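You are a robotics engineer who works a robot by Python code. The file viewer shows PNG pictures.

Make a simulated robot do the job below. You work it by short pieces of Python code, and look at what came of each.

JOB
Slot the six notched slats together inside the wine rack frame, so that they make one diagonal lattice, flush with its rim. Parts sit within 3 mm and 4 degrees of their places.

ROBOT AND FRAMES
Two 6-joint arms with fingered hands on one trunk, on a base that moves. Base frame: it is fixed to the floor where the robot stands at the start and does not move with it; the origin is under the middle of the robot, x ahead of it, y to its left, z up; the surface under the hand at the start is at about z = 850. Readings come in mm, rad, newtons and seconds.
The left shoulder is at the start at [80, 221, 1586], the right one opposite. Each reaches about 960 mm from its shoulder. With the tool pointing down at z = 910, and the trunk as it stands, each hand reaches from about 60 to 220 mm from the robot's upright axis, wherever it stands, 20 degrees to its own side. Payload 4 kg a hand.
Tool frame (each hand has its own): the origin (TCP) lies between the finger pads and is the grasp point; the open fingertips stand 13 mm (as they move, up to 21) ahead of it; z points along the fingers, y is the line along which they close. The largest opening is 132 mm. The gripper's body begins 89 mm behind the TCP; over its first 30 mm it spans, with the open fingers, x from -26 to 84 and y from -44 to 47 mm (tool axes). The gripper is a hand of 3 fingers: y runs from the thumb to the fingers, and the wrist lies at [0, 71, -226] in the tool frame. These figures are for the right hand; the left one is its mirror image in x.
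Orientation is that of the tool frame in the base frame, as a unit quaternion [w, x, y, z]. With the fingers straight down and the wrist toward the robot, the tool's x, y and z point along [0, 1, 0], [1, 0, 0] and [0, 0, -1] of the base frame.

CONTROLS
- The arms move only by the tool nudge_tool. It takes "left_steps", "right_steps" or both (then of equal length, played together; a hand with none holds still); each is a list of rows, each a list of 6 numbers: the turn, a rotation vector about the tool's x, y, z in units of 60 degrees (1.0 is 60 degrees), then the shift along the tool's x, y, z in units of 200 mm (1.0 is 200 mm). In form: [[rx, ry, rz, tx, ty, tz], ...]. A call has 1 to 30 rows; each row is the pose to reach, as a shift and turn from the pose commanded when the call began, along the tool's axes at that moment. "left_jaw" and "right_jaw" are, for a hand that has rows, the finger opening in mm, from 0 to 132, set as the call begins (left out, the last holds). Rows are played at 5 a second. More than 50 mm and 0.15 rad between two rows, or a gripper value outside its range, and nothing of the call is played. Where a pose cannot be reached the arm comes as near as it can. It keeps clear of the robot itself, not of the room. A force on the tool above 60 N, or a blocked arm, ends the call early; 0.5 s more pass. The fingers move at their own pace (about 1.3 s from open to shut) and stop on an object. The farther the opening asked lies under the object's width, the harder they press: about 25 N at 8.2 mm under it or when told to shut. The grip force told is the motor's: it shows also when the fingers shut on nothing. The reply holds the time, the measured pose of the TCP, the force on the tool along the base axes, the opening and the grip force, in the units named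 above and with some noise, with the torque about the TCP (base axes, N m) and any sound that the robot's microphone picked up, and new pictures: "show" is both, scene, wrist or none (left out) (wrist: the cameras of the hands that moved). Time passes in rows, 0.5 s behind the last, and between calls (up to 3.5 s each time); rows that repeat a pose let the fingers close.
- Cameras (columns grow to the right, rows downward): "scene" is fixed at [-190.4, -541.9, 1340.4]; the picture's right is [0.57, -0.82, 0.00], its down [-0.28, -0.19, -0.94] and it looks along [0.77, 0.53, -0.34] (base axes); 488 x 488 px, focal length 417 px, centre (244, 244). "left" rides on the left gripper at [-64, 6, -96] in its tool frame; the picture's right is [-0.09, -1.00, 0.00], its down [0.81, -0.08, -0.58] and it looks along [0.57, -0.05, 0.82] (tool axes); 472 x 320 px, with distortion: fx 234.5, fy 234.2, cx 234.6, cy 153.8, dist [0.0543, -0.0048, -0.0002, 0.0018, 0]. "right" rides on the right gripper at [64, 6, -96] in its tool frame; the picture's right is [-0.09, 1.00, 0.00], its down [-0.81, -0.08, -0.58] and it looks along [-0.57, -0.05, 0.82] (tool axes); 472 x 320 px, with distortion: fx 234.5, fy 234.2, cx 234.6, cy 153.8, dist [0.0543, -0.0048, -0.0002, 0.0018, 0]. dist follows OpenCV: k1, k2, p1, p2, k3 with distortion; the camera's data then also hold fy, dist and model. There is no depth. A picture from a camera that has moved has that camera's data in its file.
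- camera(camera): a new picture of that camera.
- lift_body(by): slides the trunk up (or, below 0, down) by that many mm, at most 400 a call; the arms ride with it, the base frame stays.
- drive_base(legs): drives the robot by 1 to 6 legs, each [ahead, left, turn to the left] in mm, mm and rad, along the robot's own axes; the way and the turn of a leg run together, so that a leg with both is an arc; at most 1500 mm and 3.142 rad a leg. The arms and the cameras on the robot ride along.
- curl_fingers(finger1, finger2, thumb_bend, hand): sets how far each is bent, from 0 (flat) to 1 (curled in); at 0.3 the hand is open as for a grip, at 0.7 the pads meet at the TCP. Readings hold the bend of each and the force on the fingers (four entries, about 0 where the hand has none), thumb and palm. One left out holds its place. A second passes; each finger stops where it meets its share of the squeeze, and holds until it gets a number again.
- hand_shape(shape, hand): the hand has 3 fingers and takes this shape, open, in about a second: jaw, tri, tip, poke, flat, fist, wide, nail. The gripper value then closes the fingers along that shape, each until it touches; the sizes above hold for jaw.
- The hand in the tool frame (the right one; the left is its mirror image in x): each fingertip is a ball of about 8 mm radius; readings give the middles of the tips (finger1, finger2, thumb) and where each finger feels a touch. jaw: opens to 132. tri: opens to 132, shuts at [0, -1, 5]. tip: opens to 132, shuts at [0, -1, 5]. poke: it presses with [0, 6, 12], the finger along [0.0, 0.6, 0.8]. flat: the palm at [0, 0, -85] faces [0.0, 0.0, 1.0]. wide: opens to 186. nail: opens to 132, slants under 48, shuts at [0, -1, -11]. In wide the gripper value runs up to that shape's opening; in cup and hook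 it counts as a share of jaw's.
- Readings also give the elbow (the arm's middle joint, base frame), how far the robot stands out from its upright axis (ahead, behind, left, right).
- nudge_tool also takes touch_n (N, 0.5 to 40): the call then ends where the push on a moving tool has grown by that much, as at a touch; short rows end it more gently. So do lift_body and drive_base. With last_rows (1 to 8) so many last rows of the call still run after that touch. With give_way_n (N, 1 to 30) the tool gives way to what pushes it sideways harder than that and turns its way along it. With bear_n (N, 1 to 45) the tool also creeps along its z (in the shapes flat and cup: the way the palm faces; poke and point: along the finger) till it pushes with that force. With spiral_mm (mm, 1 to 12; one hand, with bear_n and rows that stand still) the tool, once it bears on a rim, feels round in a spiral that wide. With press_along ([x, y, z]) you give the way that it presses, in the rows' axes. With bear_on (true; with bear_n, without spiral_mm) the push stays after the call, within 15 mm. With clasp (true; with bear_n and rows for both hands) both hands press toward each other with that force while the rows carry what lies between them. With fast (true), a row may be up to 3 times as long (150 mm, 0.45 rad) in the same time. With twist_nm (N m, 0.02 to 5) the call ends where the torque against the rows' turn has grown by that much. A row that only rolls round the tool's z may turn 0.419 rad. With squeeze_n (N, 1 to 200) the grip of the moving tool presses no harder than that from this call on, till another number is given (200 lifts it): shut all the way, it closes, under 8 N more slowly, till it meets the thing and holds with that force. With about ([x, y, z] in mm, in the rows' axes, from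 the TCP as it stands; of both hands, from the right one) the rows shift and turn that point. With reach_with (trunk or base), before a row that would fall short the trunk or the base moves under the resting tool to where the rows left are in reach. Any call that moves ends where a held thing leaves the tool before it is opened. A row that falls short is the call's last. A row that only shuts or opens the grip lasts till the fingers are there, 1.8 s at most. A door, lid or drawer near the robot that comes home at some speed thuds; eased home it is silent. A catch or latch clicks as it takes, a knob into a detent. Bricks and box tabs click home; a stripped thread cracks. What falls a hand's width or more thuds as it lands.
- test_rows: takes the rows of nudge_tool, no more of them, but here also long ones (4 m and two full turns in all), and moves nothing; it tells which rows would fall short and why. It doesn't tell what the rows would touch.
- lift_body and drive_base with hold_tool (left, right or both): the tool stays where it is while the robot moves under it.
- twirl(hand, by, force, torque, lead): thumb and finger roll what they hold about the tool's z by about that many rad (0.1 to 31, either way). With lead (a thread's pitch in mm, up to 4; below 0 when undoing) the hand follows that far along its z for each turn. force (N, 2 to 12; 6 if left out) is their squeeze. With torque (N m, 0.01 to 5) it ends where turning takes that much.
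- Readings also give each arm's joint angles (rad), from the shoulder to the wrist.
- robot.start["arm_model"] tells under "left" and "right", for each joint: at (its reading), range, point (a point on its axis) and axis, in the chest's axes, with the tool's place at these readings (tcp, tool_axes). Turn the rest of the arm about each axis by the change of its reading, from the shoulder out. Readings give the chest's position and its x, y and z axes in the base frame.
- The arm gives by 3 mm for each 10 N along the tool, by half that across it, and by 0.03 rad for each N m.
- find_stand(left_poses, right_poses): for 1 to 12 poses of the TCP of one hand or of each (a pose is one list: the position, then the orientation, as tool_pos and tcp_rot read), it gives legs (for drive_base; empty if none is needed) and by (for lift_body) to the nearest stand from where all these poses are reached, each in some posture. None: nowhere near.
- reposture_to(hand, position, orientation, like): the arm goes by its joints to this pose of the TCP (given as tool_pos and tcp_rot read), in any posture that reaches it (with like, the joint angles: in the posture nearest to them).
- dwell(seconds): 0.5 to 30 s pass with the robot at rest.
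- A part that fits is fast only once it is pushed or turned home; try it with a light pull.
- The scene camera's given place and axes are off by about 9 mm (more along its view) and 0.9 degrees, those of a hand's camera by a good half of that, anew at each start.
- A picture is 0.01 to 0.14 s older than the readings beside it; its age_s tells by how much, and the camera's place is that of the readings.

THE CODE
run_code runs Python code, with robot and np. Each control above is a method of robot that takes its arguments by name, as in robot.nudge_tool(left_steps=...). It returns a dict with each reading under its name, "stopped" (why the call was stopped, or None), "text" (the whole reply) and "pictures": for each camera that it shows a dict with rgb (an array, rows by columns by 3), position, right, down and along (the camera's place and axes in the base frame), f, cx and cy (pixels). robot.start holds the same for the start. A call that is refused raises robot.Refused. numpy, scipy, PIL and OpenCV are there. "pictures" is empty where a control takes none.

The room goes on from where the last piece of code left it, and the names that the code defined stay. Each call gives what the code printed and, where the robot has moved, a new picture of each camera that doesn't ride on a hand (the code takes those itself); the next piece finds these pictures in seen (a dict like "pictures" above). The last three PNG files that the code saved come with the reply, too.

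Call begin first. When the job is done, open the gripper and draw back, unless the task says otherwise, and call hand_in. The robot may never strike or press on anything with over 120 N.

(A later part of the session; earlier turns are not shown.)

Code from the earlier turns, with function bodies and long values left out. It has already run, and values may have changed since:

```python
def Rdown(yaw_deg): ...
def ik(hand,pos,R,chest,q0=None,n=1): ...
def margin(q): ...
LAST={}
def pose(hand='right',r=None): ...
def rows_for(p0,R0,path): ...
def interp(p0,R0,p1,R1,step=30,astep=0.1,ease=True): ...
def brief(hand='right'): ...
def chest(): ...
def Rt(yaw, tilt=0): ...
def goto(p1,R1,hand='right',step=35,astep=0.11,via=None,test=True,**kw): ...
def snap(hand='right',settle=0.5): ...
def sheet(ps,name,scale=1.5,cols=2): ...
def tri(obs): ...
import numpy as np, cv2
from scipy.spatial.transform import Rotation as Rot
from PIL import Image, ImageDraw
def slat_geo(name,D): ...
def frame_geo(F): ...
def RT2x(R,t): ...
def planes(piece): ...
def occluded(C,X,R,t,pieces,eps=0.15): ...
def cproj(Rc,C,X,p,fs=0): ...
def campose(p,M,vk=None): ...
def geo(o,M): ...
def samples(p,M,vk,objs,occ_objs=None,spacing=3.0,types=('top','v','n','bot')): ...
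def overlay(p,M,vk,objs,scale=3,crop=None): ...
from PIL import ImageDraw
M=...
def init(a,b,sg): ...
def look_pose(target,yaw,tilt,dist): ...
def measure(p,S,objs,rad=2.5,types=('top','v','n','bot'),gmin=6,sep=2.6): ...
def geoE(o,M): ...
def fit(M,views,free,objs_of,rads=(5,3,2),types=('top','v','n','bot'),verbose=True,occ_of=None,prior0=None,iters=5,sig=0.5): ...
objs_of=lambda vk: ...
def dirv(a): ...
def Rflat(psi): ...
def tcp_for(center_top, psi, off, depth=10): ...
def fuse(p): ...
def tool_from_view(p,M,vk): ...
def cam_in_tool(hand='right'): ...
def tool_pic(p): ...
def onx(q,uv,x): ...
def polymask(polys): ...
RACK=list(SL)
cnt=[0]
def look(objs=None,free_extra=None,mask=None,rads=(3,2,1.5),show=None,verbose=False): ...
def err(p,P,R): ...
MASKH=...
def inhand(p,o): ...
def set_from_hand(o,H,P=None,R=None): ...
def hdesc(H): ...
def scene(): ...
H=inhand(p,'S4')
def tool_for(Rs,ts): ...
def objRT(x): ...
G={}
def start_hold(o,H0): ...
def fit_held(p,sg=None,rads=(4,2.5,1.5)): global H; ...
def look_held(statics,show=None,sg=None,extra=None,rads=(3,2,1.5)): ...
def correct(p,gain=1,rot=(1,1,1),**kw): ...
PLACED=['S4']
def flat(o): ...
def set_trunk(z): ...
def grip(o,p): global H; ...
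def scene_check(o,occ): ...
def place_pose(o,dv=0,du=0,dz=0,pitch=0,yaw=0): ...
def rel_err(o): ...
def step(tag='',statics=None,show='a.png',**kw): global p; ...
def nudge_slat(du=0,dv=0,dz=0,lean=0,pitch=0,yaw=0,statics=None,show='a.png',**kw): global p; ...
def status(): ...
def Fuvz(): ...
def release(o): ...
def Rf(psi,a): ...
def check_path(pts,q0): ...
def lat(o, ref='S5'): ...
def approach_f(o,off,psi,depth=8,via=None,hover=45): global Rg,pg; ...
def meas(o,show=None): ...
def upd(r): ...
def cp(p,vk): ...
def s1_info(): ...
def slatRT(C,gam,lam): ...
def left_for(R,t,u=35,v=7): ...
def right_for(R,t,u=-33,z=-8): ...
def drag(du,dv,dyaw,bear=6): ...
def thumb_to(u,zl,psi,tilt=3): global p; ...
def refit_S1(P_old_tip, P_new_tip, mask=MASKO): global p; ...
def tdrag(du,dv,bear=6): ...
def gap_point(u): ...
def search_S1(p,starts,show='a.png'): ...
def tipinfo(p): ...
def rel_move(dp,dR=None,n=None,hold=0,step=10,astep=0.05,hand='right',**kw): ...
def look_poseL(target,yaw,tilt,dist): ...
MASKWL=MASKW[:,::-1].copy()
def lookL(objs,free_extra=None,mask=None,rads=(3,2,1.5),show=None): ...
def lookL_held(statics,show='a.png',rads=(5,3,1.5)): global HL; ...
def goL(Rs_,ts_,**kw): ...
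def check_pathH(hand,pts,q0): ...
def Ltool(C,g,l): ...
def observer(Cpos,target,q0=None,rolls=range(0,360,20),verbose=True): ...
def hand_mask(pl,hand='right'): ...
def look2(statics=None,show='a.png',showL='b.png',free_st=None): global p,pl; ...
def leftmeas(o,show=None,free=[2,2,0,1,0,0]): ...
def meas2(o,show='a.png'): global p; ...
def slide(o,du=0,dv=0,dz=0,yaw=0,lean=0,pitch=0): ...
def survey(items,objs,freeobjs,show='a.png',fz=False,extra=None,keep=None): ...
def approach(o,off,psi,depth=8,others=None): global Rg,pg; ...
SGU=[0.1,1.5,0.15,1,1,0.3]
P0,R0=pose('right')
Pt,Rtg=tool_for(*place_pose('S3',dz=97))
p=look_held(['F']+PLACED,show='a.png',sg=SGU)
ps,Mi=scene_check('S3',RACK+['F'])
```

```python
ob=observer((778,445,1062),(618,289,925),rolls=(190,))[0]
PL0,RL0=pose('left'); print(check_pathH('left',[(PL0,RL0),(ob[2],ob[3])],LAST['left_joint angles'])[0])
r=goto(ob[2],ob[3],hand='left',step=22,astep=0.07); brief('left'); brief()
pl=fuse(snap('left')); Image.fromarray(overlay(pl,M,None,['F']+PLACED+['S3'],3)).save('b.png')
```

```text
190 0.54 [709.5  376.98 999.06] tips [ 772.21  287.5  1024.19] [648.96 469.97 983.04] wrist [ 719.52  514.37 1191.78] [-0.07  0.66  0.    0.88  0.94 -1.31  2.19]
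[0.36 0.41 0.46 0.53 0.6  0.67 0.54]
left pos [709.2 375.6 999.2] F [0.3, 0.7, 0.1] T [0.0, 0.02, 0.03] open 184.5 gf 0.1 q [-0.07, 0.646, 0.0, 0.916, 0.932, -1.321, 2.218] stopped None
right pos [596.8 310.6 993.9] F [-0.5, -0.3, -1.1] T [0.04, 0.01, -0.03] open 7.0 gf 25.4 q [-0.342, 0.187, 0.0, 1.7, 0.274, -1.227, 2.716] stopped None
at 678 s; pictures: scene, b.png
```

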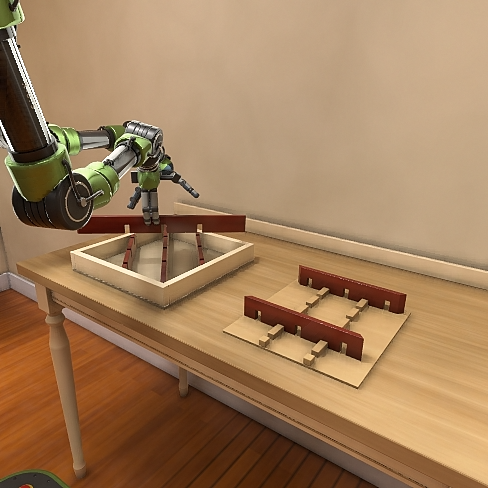

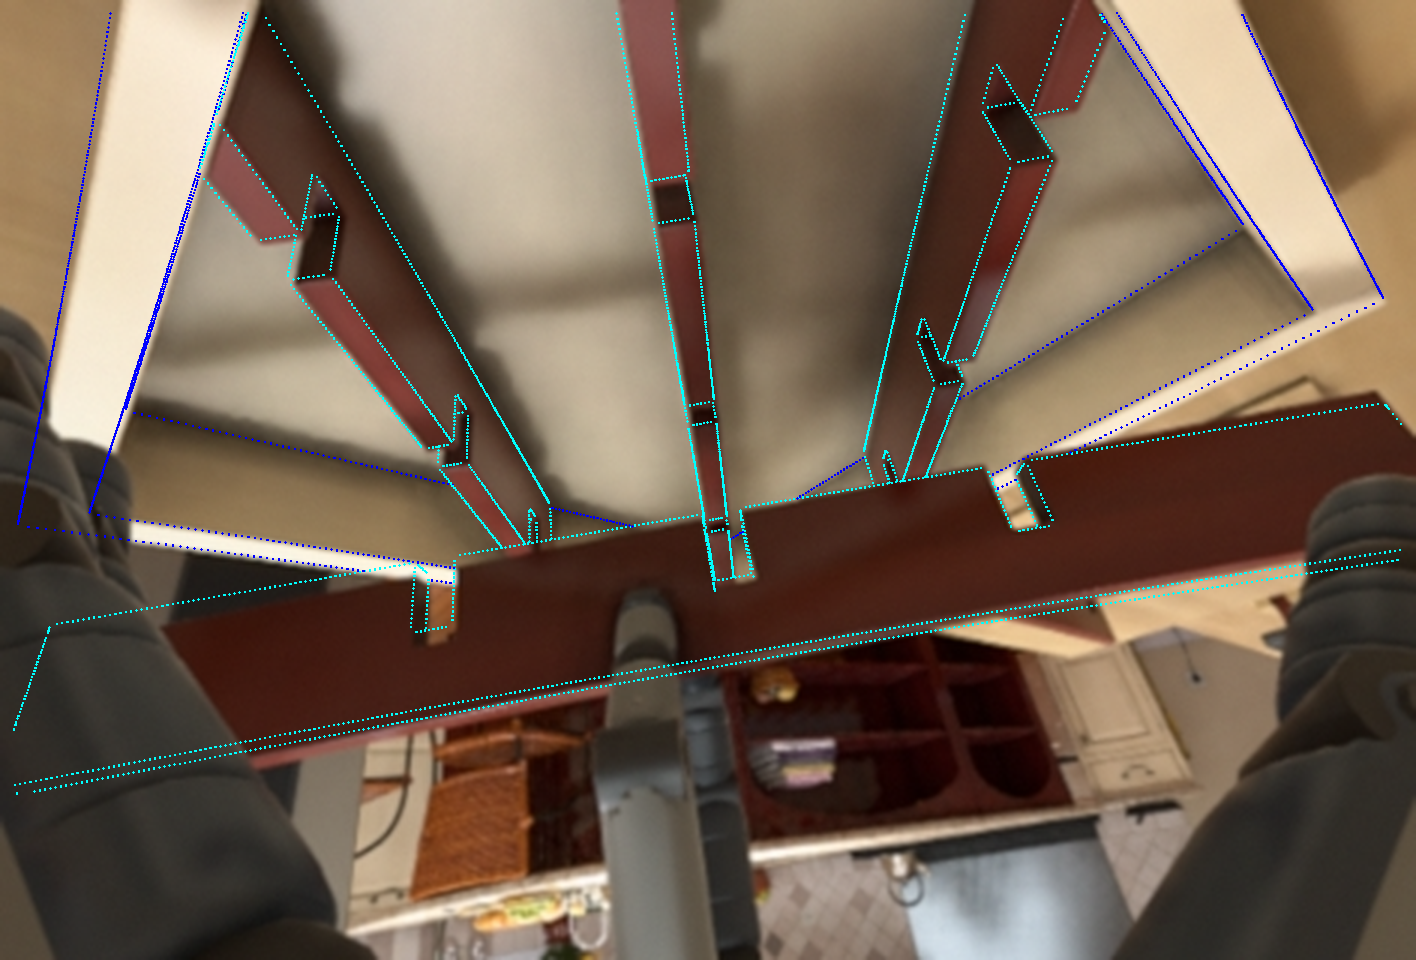

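```python
def look3(statics=None,show='a.png',showL='b.png',free_st=None,sg=(.7,.7,.7,.3,1.5,1.0),use_scene=True,quiet=False,settle=0.5):
    global p,pl,H,ps
    statics=statics or ['F']+PLACED; o=G['o']
    p=fuse(snap(settle=settle)); p['mask']=MASKH
    pl=fuse(snap('left',settle=0)); pl['mask']=MASKWL|hand_mask(pl)
    fit_held(p,[0.1,1.5,0.15,1,0.3,0.3])
    cnt[0]+=2; vr='k%d'%(cnt[0]-1); vl='k%d'%cnt[0]; p['vk']=vr; pl['vk']=vl
    P,R=tool_from_view(p,M,vr); set_from_hand(o,H,P,R)
    sR=[.45,.45,.45,1.1,1.1,1.1]; sL=[.6,.6,.6,1.5,1.5,1.5]
    fit(M,{vr:p},{'v_'+vr:sR},lambda k:statics,rads=(3,2),verbose=False,occ_of=lambda k:[o])
    fit(M,{vl:pl},{'v_'+vl:sL},lambda k:statics,rads=(3,2),verbose=False,occ_of=lambda k:[o])
    P,R=tool_from_view(p,M,vr); set_from_hand(o,H,P,R); x0=M[o].copy()
    vs={vl:pl,vr:p}
    if use_scene: ps=scene(); ps['mask']=hand_mask_any(ps); vs['s1']=ps
    # coarse: z and pitch from the left (and scene) picture
    fit(M,{vl:pl},{o:[.05,.05,1,.02,.05,1.5]},lambda k:[o],rads=(5,3),verbose=False,occ_of=lambda k:statics)
    fr={'v_'+vl:sL,'v_'+vr:sR,o:list(sg)}; fr.update(free_st or {})
    x0[5]=M[o][5]
    SD,det=fit(M,vs,fr,lambda k:[o] if k=='s1' else statics+[o],rads=(2.5,2,1.5),verbose=False,occ_of=lambda k:statics+[o],prior0={o:x0})
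    p['P'],p['R']=tool_from_view(p,M,vr); p['SD']=SD; p['det']=det
    H=inhand(p,o); start_hold(o,H)
    if not quiet:
        print('t=%.0f held'%LAST['clock'],G['x'][[1,3,4,5,6,8]],'sd',SD[o][:6],'open',LAST['right_opening']); status()
    if show: Image.fromarray(overlay(p,M,vr,statics+[o],3)).save(show)
    if showL: Image.fromarray(overlay(pl,M,vl,statics+[o],3)).save(showL)
    return p
def hand_mask_any(pc,hand='right'):
    P,R=pose(hand); Rc,C,_=campose(pc,M,None); Hh,Ww=pc['rgb'].shape[:2]; mk=Image.new('L',(Ww,Hh)); d=ImageDraw.Draw(mk)
    for t in np.array(LAST[hand+'_fingertips']):
        s=np.sign(t[1])
        for X,r in [(t+[0,0,3],11),(t+[0,s*8,-10],13),(t+[0,s*15,-22],14)]:
            X=P+R@X; z=(X-C)@Rc[:,2]; u,v=cproj(Rc,C,X[None],pc)[0]; rr=r*pc['f']/z*1.1; d.ellipse([u-rr,v-rr,u+rr,v+rr],fill=1)
    return np.array(mk)>0
for i in range(3): look3()
look3(use_scene=False);
```

```text
t=678 held [  0.13  -0.09  -0.82  -2.35  30.   -13.09] sd [0.13 0.14 0.08 0.03 0.31 0.04] open 7.5
   err(u,v,z,lean,pitch,yaw) [ 1.06  0.38 95.99  0.08 -1.68  0.1 ] F_uvz [-0.24 -0.06 -1.77] T_uvz [ 0.   -0.01  0.01]
t=679 held [  0.14  -0.07  -1.06  -2.32  29.95 -13.03] sd [0.13 0.14 0.08 0.03 0.32 0.04] open 7.5
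   err(u,v,z,lean,pitch,yaw) [ 1.07  0.54 95.97  0.33 -1.66  0.09] F_uvz [ 0.14 -0.15 -1.4 ] T_uvz [-0.01 -0.04 -0.01]
t=679 held [  0.14  -0.07  -1.04  -2.32  29.96 -13.02] sd [0.13 0.14 0.08 0.03 0.32 0.04] open 7.5
   err(u,v,z,lean,pitch,yaw) [ 1.06  0.54 95.94  0.31 -1.65  0.09] F_uvz [-0.22 -0.37 -1.51] T_uvz [ 0.02 -0.06 -0.01]
t=680 held [  0.15  -0.07  -1.01  -2.31  29.95 -12.99] sd [0.14 0.15 0.09 0.03 0.32 0.04] open 7.5
   err(u,v,z,lean,pitch,yaw) [ 1.04  0.55 95.9   0.28 -1.65  0.08] F_uvz [-0.23 -0.47 -1.49] T_uvz [-0.03 -0.04 -0.02]
at 680 s; pictures: scene, a.png, b.png
```

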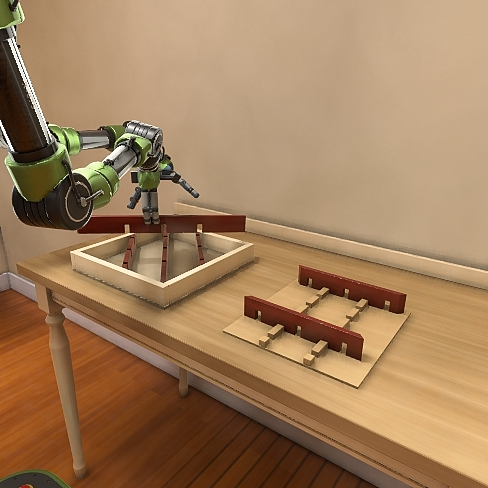

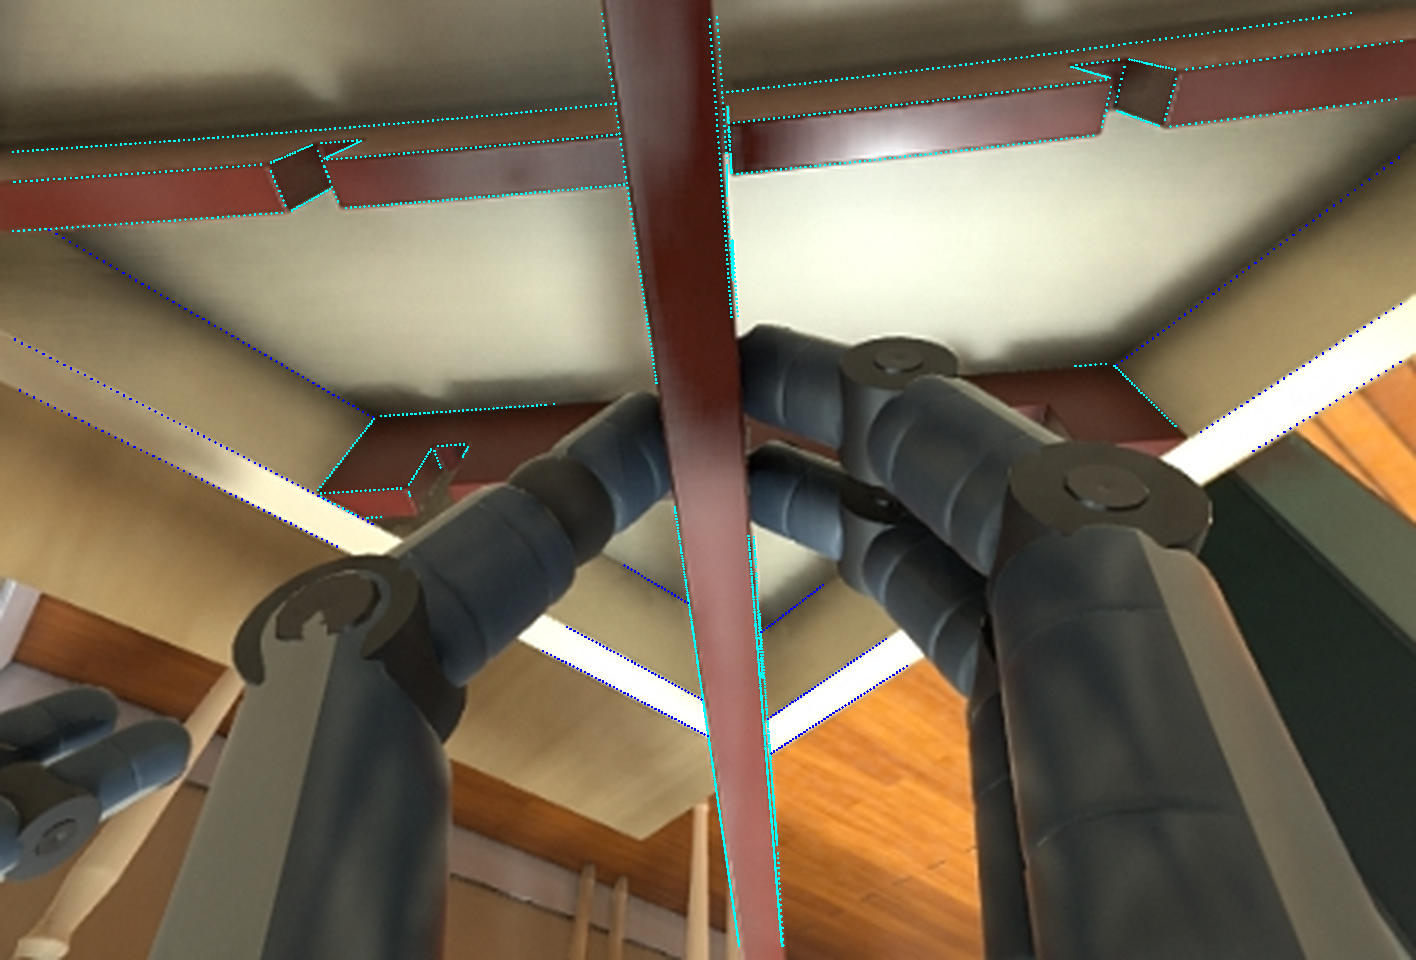

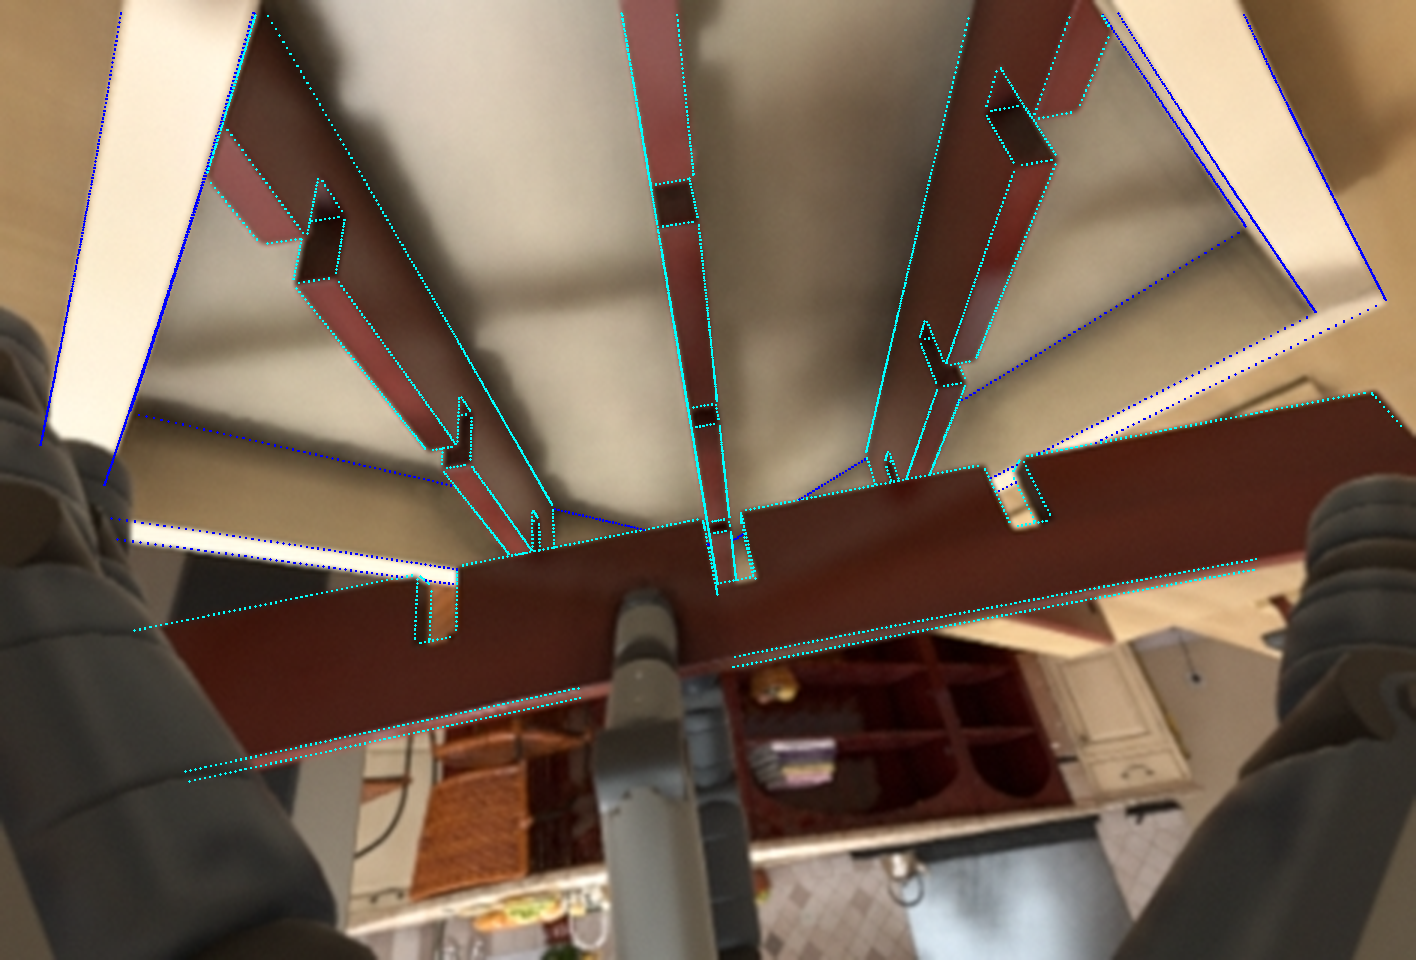

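```python
def step3(**kw):
    lk={k:kw.pop(k) for k in list(kw) if k in('show','showL','free_st','statics','sg')}
    kw.setdefault('touch_n',3)
    r=correct(p,**kw); st=r['stopped']
    if st: print('STOP:',st)
    look3(**lk); return st
def nudge3(du=0,dv=0,dz=0,lean=0,pitch=0,yaw=0,**kw):
    lk={k:kw.pop(k) for k in list(kw) if k in('show','showL','free_st','statics','sg')}
    Rs,_=place_pose(G['o']); kw.setdefault('touch_n',3)
    dR=Rot.from_rotvec(Rs@np.radians([lean,pitch,yaw])).as_matrix()
    r=rel_move(Rs@np.array([du,dv,dz]),dR,**kw); st=r['stopped']
    if st: print('STOP:',st)
    look3(**lk); return st
for dz in (76,66,62):
    if step3(dz=dz,du=1.25,dv=-0.2,pitch=-1.6,rot=(0.5,0,0.8),step=5): break
```

```text
t=682 held [ -0.01  -0.05  -0.52  -2.34  30.13 -12.76] sd [0.12 0.14 0.09 0.03 0.31 0.04] open 7.5
   err(u,v,z,lean,pitch,yaw) [ 1.64 -1.22 76.69 -0.2  -1.66  0.08] F_uvz [-0.09 -0.12 -2.21] T_uvz [ 0.   -0.04  0.  ]
t=683 held [ -0.04  -0.08  -0.02  -2.28  30.12 -12.88] sd [0.11 0.13 0.09 0.03 0.29 0.04] open 7.5
   err(u,v,z,lean,pitch,yaw) [ 0.77 -0.57 65.64 -0.72 -1.65  0.1 ] F_uvz [-0.42 -0.42 -1.86] T_uvz [ 0.02 -0.04 -0.04]
t=684 held [ -0.07  -0.09   0.12  -2.32  30.28 -12.74] sd [0.11 0.13 0.09 0.03 0.28 0.04] open 7.5
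   err(u,v,z,lean,pitch,yaw) [ 1.32 -0.79 61.96 -0.84 -1.66  0.12] F_uvz [-0.21 -0.21 -1.48] T_uvz [-0.03 -0.06  0.  ]
at 684 s; pictures: scene, a.png, b.png
```

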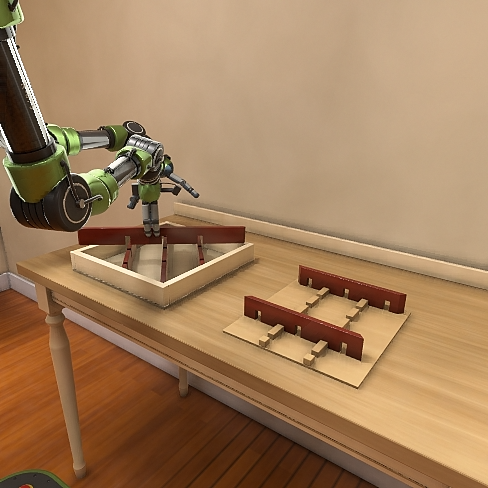

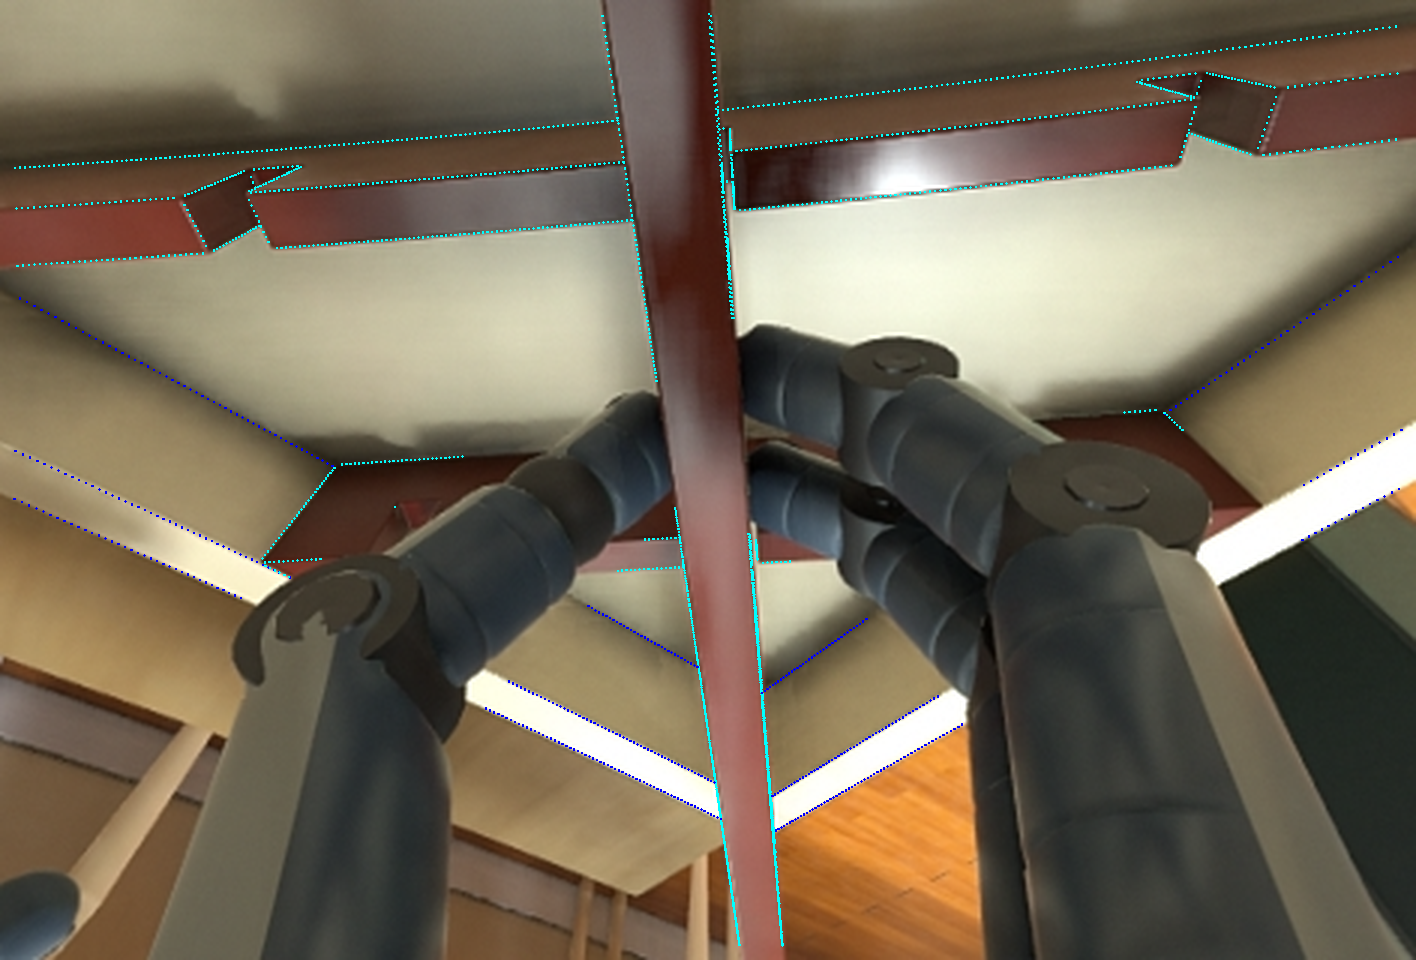

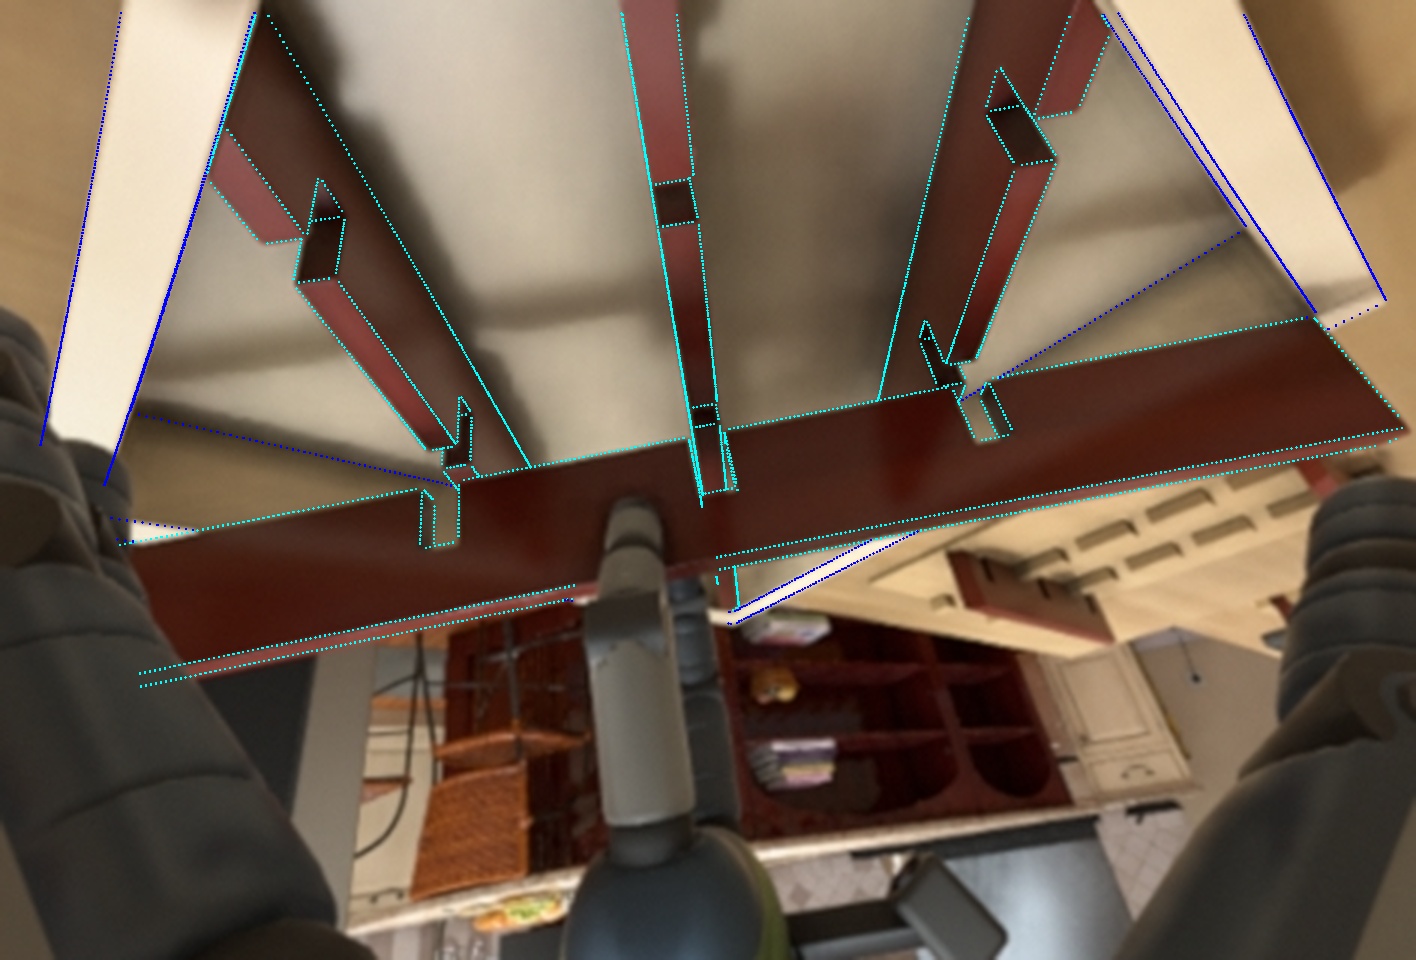

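```python
def down(z,u=None,v=None,lean=None,pitch=None,yaw=0,g=0.7,gl=0.3,gy=0.6,gp=0.8,**kw):
    # move the middle of the lower edge toward the target, with damped side corrections
    o=G['o']; e=rel_err(o); Rs,_=place_pose(o); R,t=objRT(M[o]); b=t-R[:,2]*50
    a=np.array([0 if lean is None else gl*(lean-e[3]),0 if pitch is None else gp*(pitch-e[4]),0 if yaw is None else gy*(yaw-e[5])])
    d=np.array([0 if u is None else g*(u-e[0]),0 if v is None else g*(v-e[1]),z-e[2]])
    dR=Rot.from_rotvec(Rs@np.radians(a)).as_matrix()
    dp=Rs@d+(b-p['P'])-dR@(b-p['P'])
    lk={k:kw.pop(k) for k in list(kw) if k in('show','showL','free_st','statics','sg')}
    kw.setdefault('touch_n',3); kw.setdefault('n',max(2,int(abs(d[2])/1.5)))
    r=rel_move(dp,dR,**kw); st=r['stopped']
    if st: print('STOP:',st)
    look3(**lk); return st
for z in (58,55,52.5,50.5):
    if down(z,1.25,-0.2,lean=0): break
    if abs(rel_err('S3')[4]+1.65)>0.3 or Fuvz()[2]>-0.7: print('contact?'); break
```

```text
t=686 held [  0.19  -0.32  -0.02  -2.12  30.15 -12.83] sd [0.12 0.15 0.1  0.03 0.2  0.05] open 7.3
   err(u,v,z,lean,pitch,yaw) [ 1.01  0.14 58.27 -0.12 -1.21  0.32] F_uvz [ 0.22  0.24 -1.84] T_uvz [ 0.01 -0.03  0.04]
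contact?
at 686 s; pictures: scene, a.png, b.png
```

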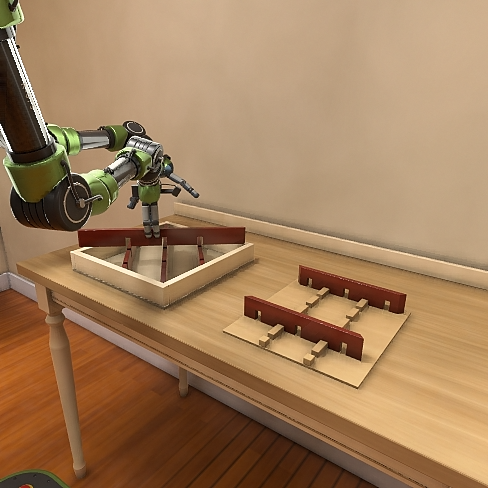

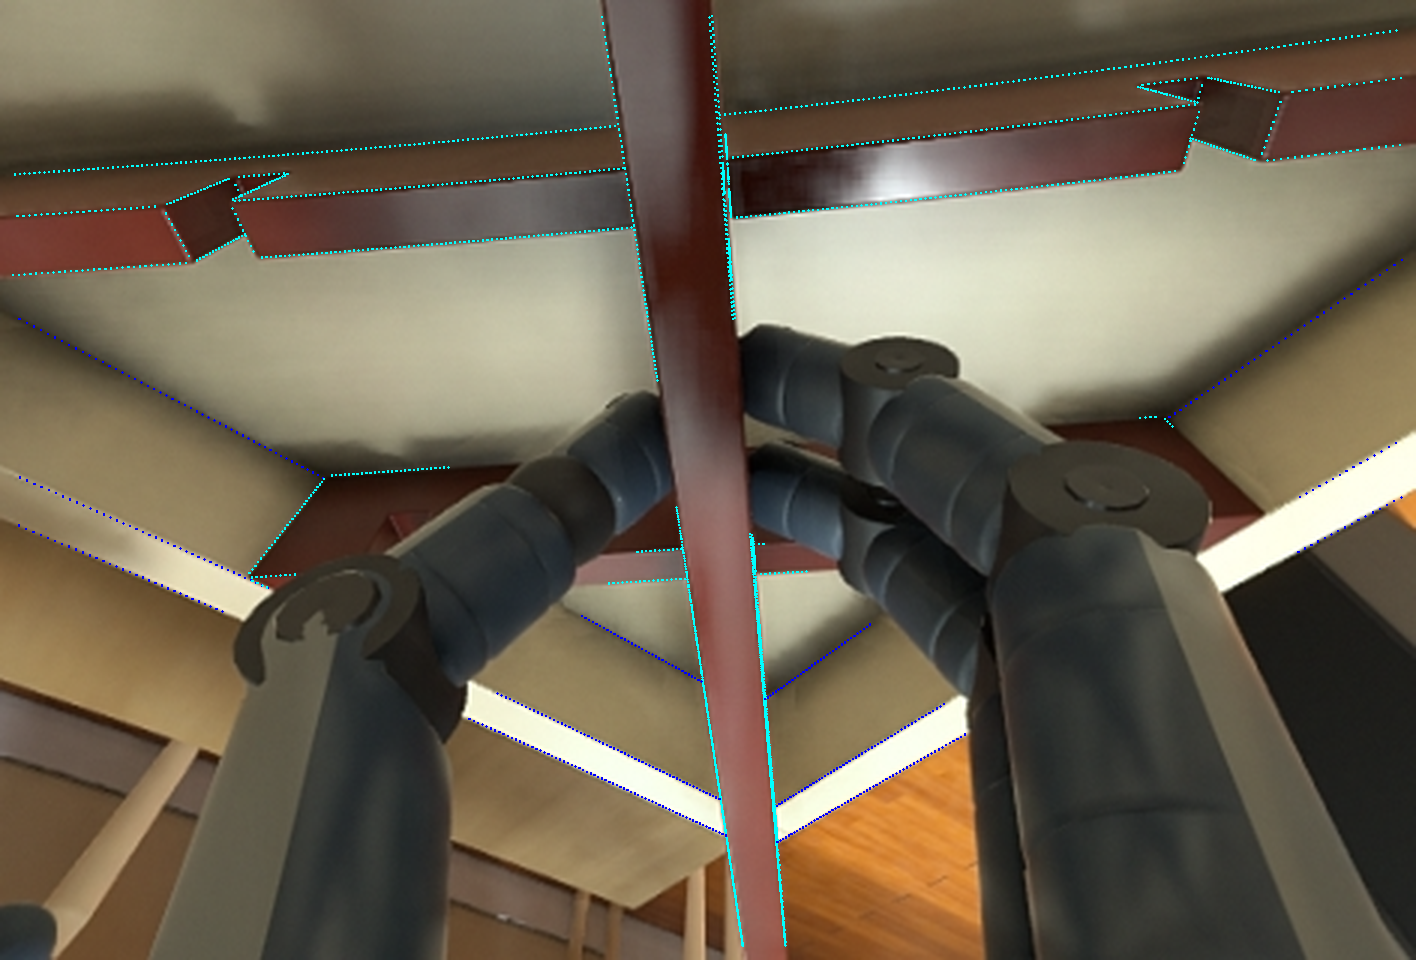

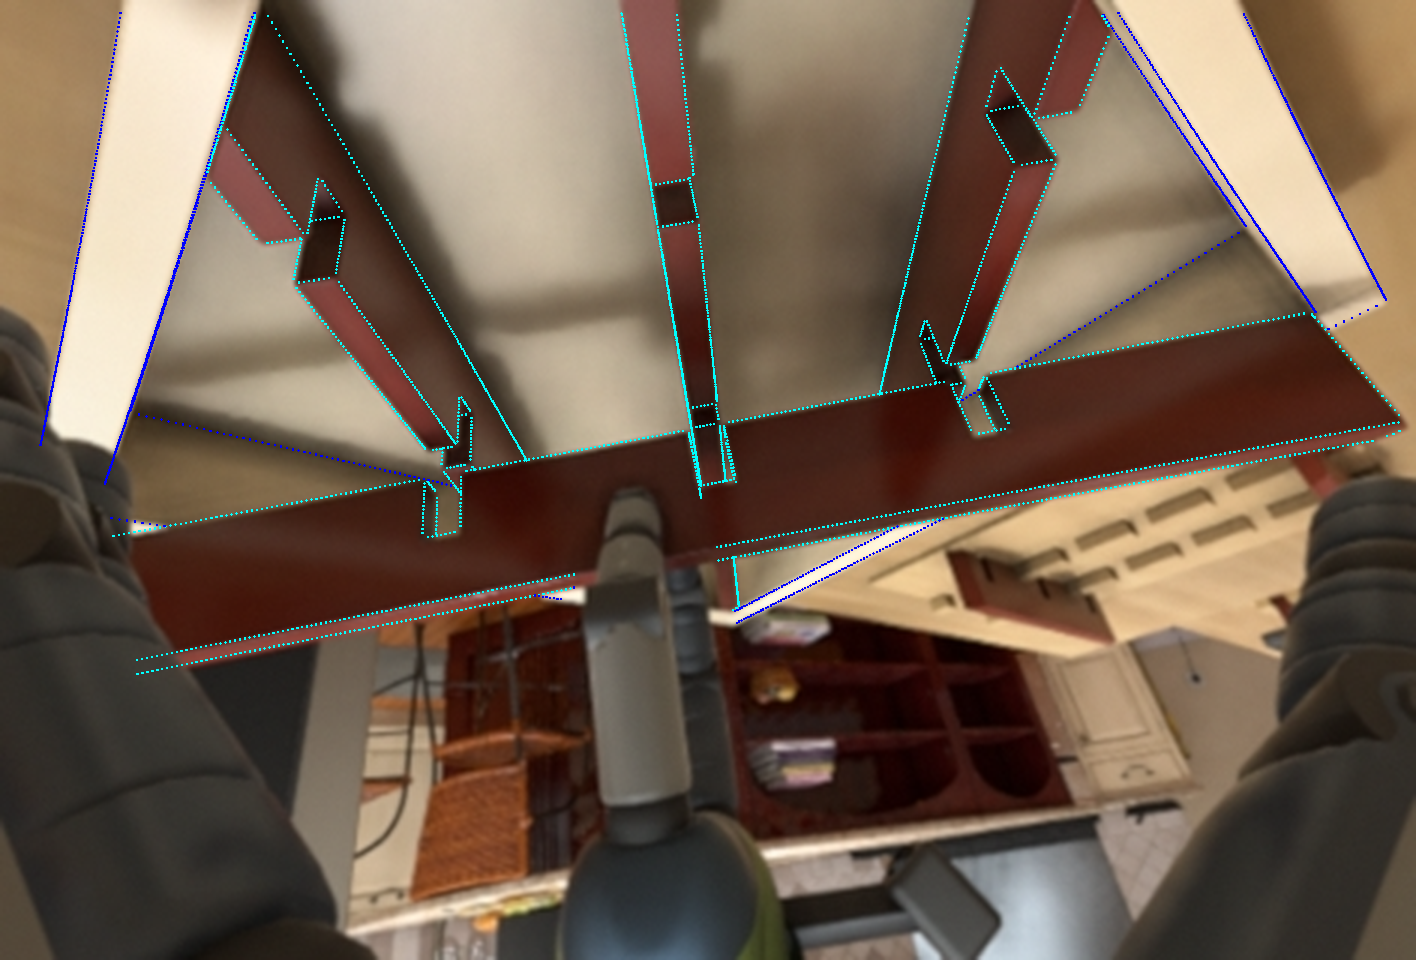

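```python
for z in (56.5,55,53):
    if down(z,1.25,-0.2,pitch=None,gy=0.7): break
    if Fuvz()[2]>-0.7: print('contact?'); break
```

```text
t=687 held [  0.07  -0.2    0.12  -2.19  30.39 -12.91] sd [0.11 0.14 0.1  0.03 0.27 0.05] open 7.3
   err(u,v,z,lean,pitch,yaw) [ 1.61  0.03 56.98 -0.13 -1.38 -0.29] F_uvz [ 0.12 -0.07 -1.45] T_uvz [-0.06 -0.04 -0.02]
t=689 held [  0.43  -0.2    0.13  -2.18  30.46 -12.8 ] sd [0.12 0.17 0.1  0.03 0.1  0.05] open 7.3
   err(u,v,z,lean,pitch,yaw) [ 1.09 -0.19 54.26 -0.37 -1.48  0.13] F_uvz [ 0.08 -0.15 -1.84] T_uvz [ 0.02 -0.02 -0.01]
t=690 held [  0.47  -0.18   0.07  -2.21  30.75 -12.66] sd [0.13 0.18 0.1  0.03 0.13 0.05] open 7.3
   err(u,v,z,lean,pitch,yaw) [ 0.66  0.1  52.86 -0.37 -1.51  0.04] F_uvz [-0.23 -0.21 -1.74] T_uvz [ 0.01 -0.06 -0.01]
at 690 s; pictures: scene, a.png, b.png
```

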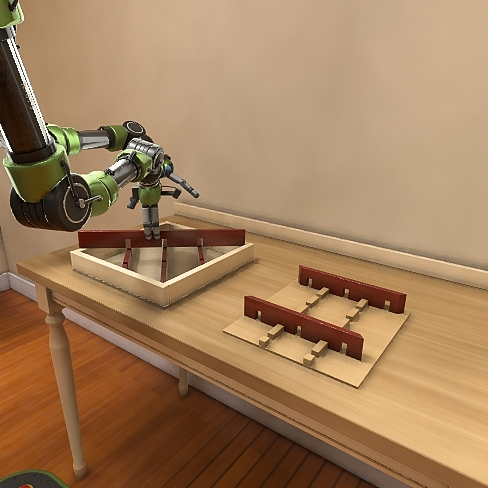

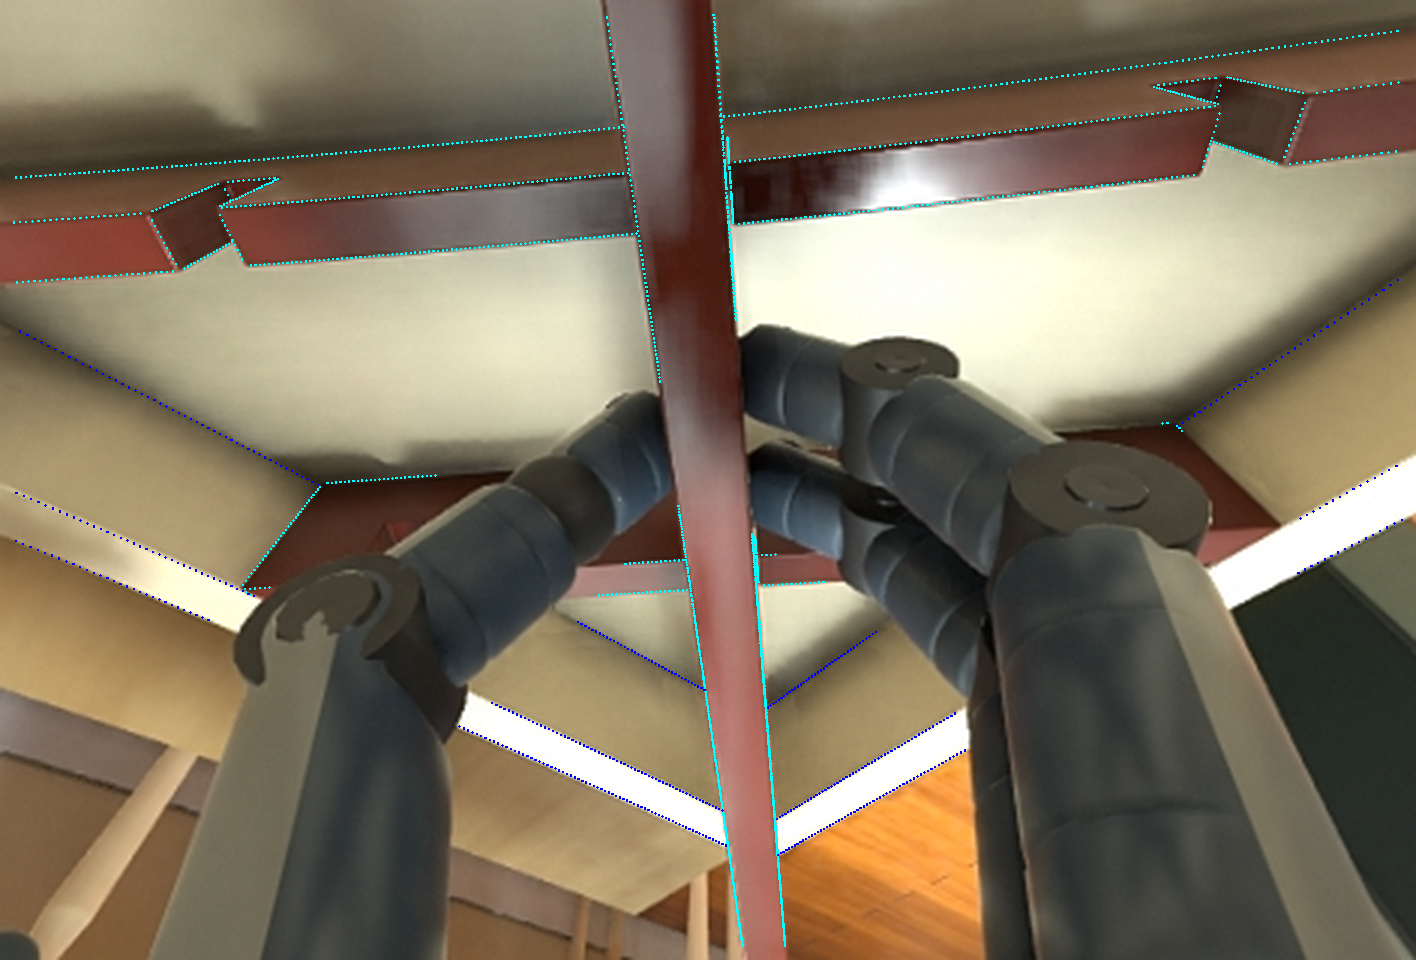

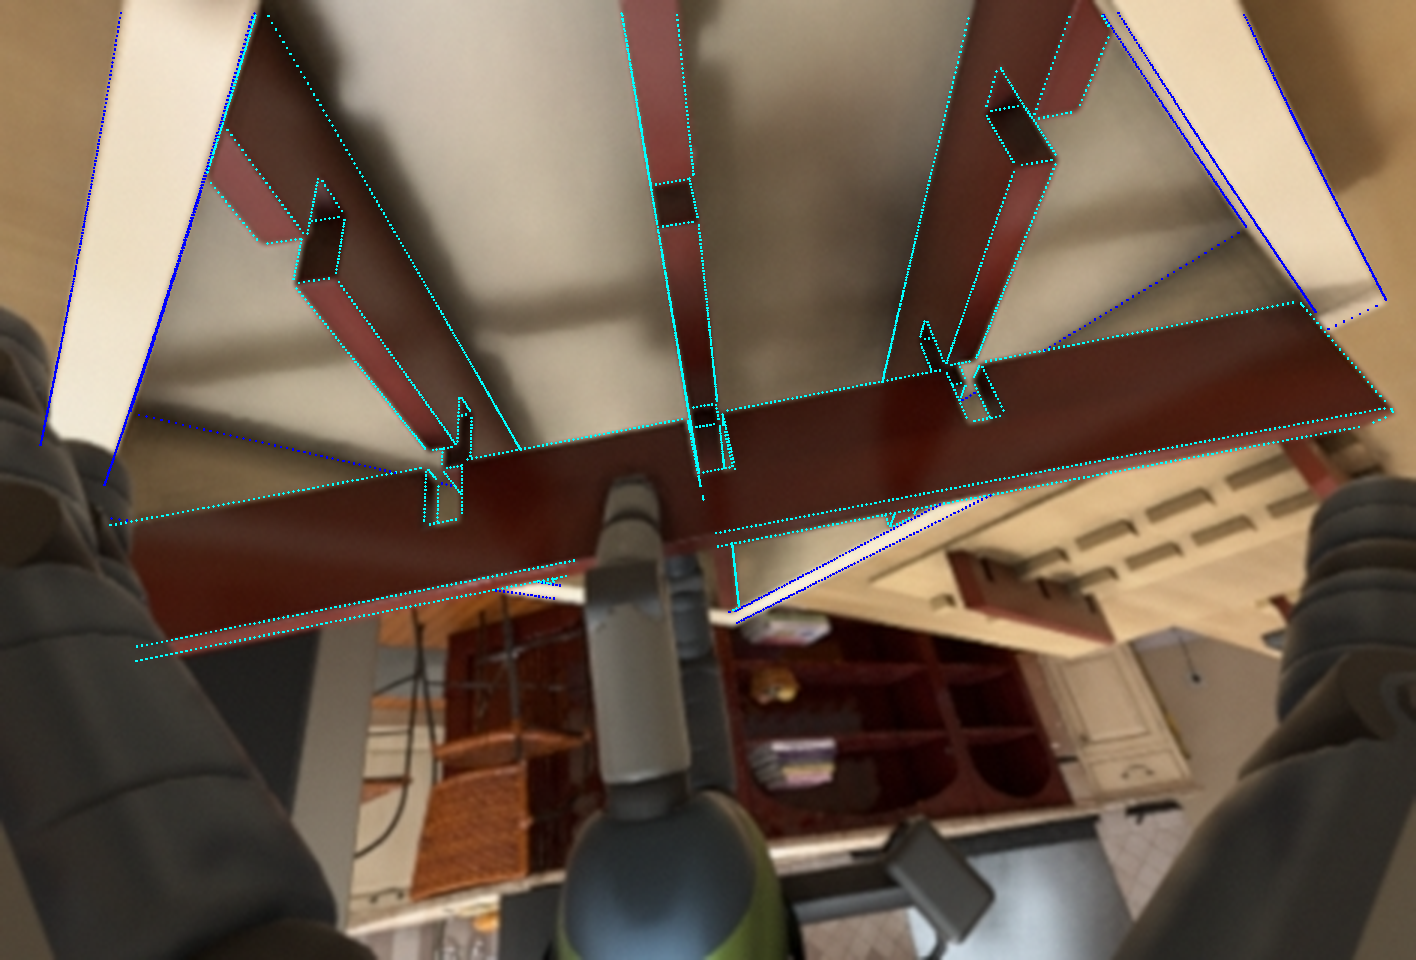

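```python
for z in (52.6,50.6,48.6):
    if down(z,1.3,-0.1,pitch=None,yaw=None,g=0.7): break
    if Fuvz()[2]>-0.7 or abs(rel_err('S3')[4]+1.5)>0.4: print('contact?'); break
```

```text
t=692 held [  0.13  -0.26   0.04  -2.18  30.32 -12.83] sd [0.11 0.15 0.1  0.03 0.3  0.05] open 7.3
   err(u,v,z,lean,pitch,yaw) [ 1.62 -0.4  52.76 -0.32 -1.49  0.14] F_uvz [-0.1   0.07 -2.  ] T_uvz [ 0.01 -0.02 -0.03]
t=693 held [  0.2   -0.28  -0.17  -2.18  30.25 -12.85] sd [0.12 0.16 0.09 0.03 0.25 0.05] open 7.3
   err(u,v,z,lean,pitch,yaw) [ 1.24 -0.2  50.32 -0.1  -1.48  0.15] F_uvz [-0.29  0.2  -1.32] T_uvz [-0.01 -0.08  0.01]
t=694 held [  0.43  -0.25   0.12  -2.21  30.52 -12.76] sd [0.12 0.17 0.1  0.03 0.09 0.04] open 7.3
   err(u,v,z,lean,pitch,yaw) [ 1.6  -0.29 48.86 -0.36 -1.52  0.13] F_uvz [-0.15 -0.25 -1.66] T_uvz [-0.03 -0.09  0.01]
at 694 s; pictures: scene, a.png, b.png
```

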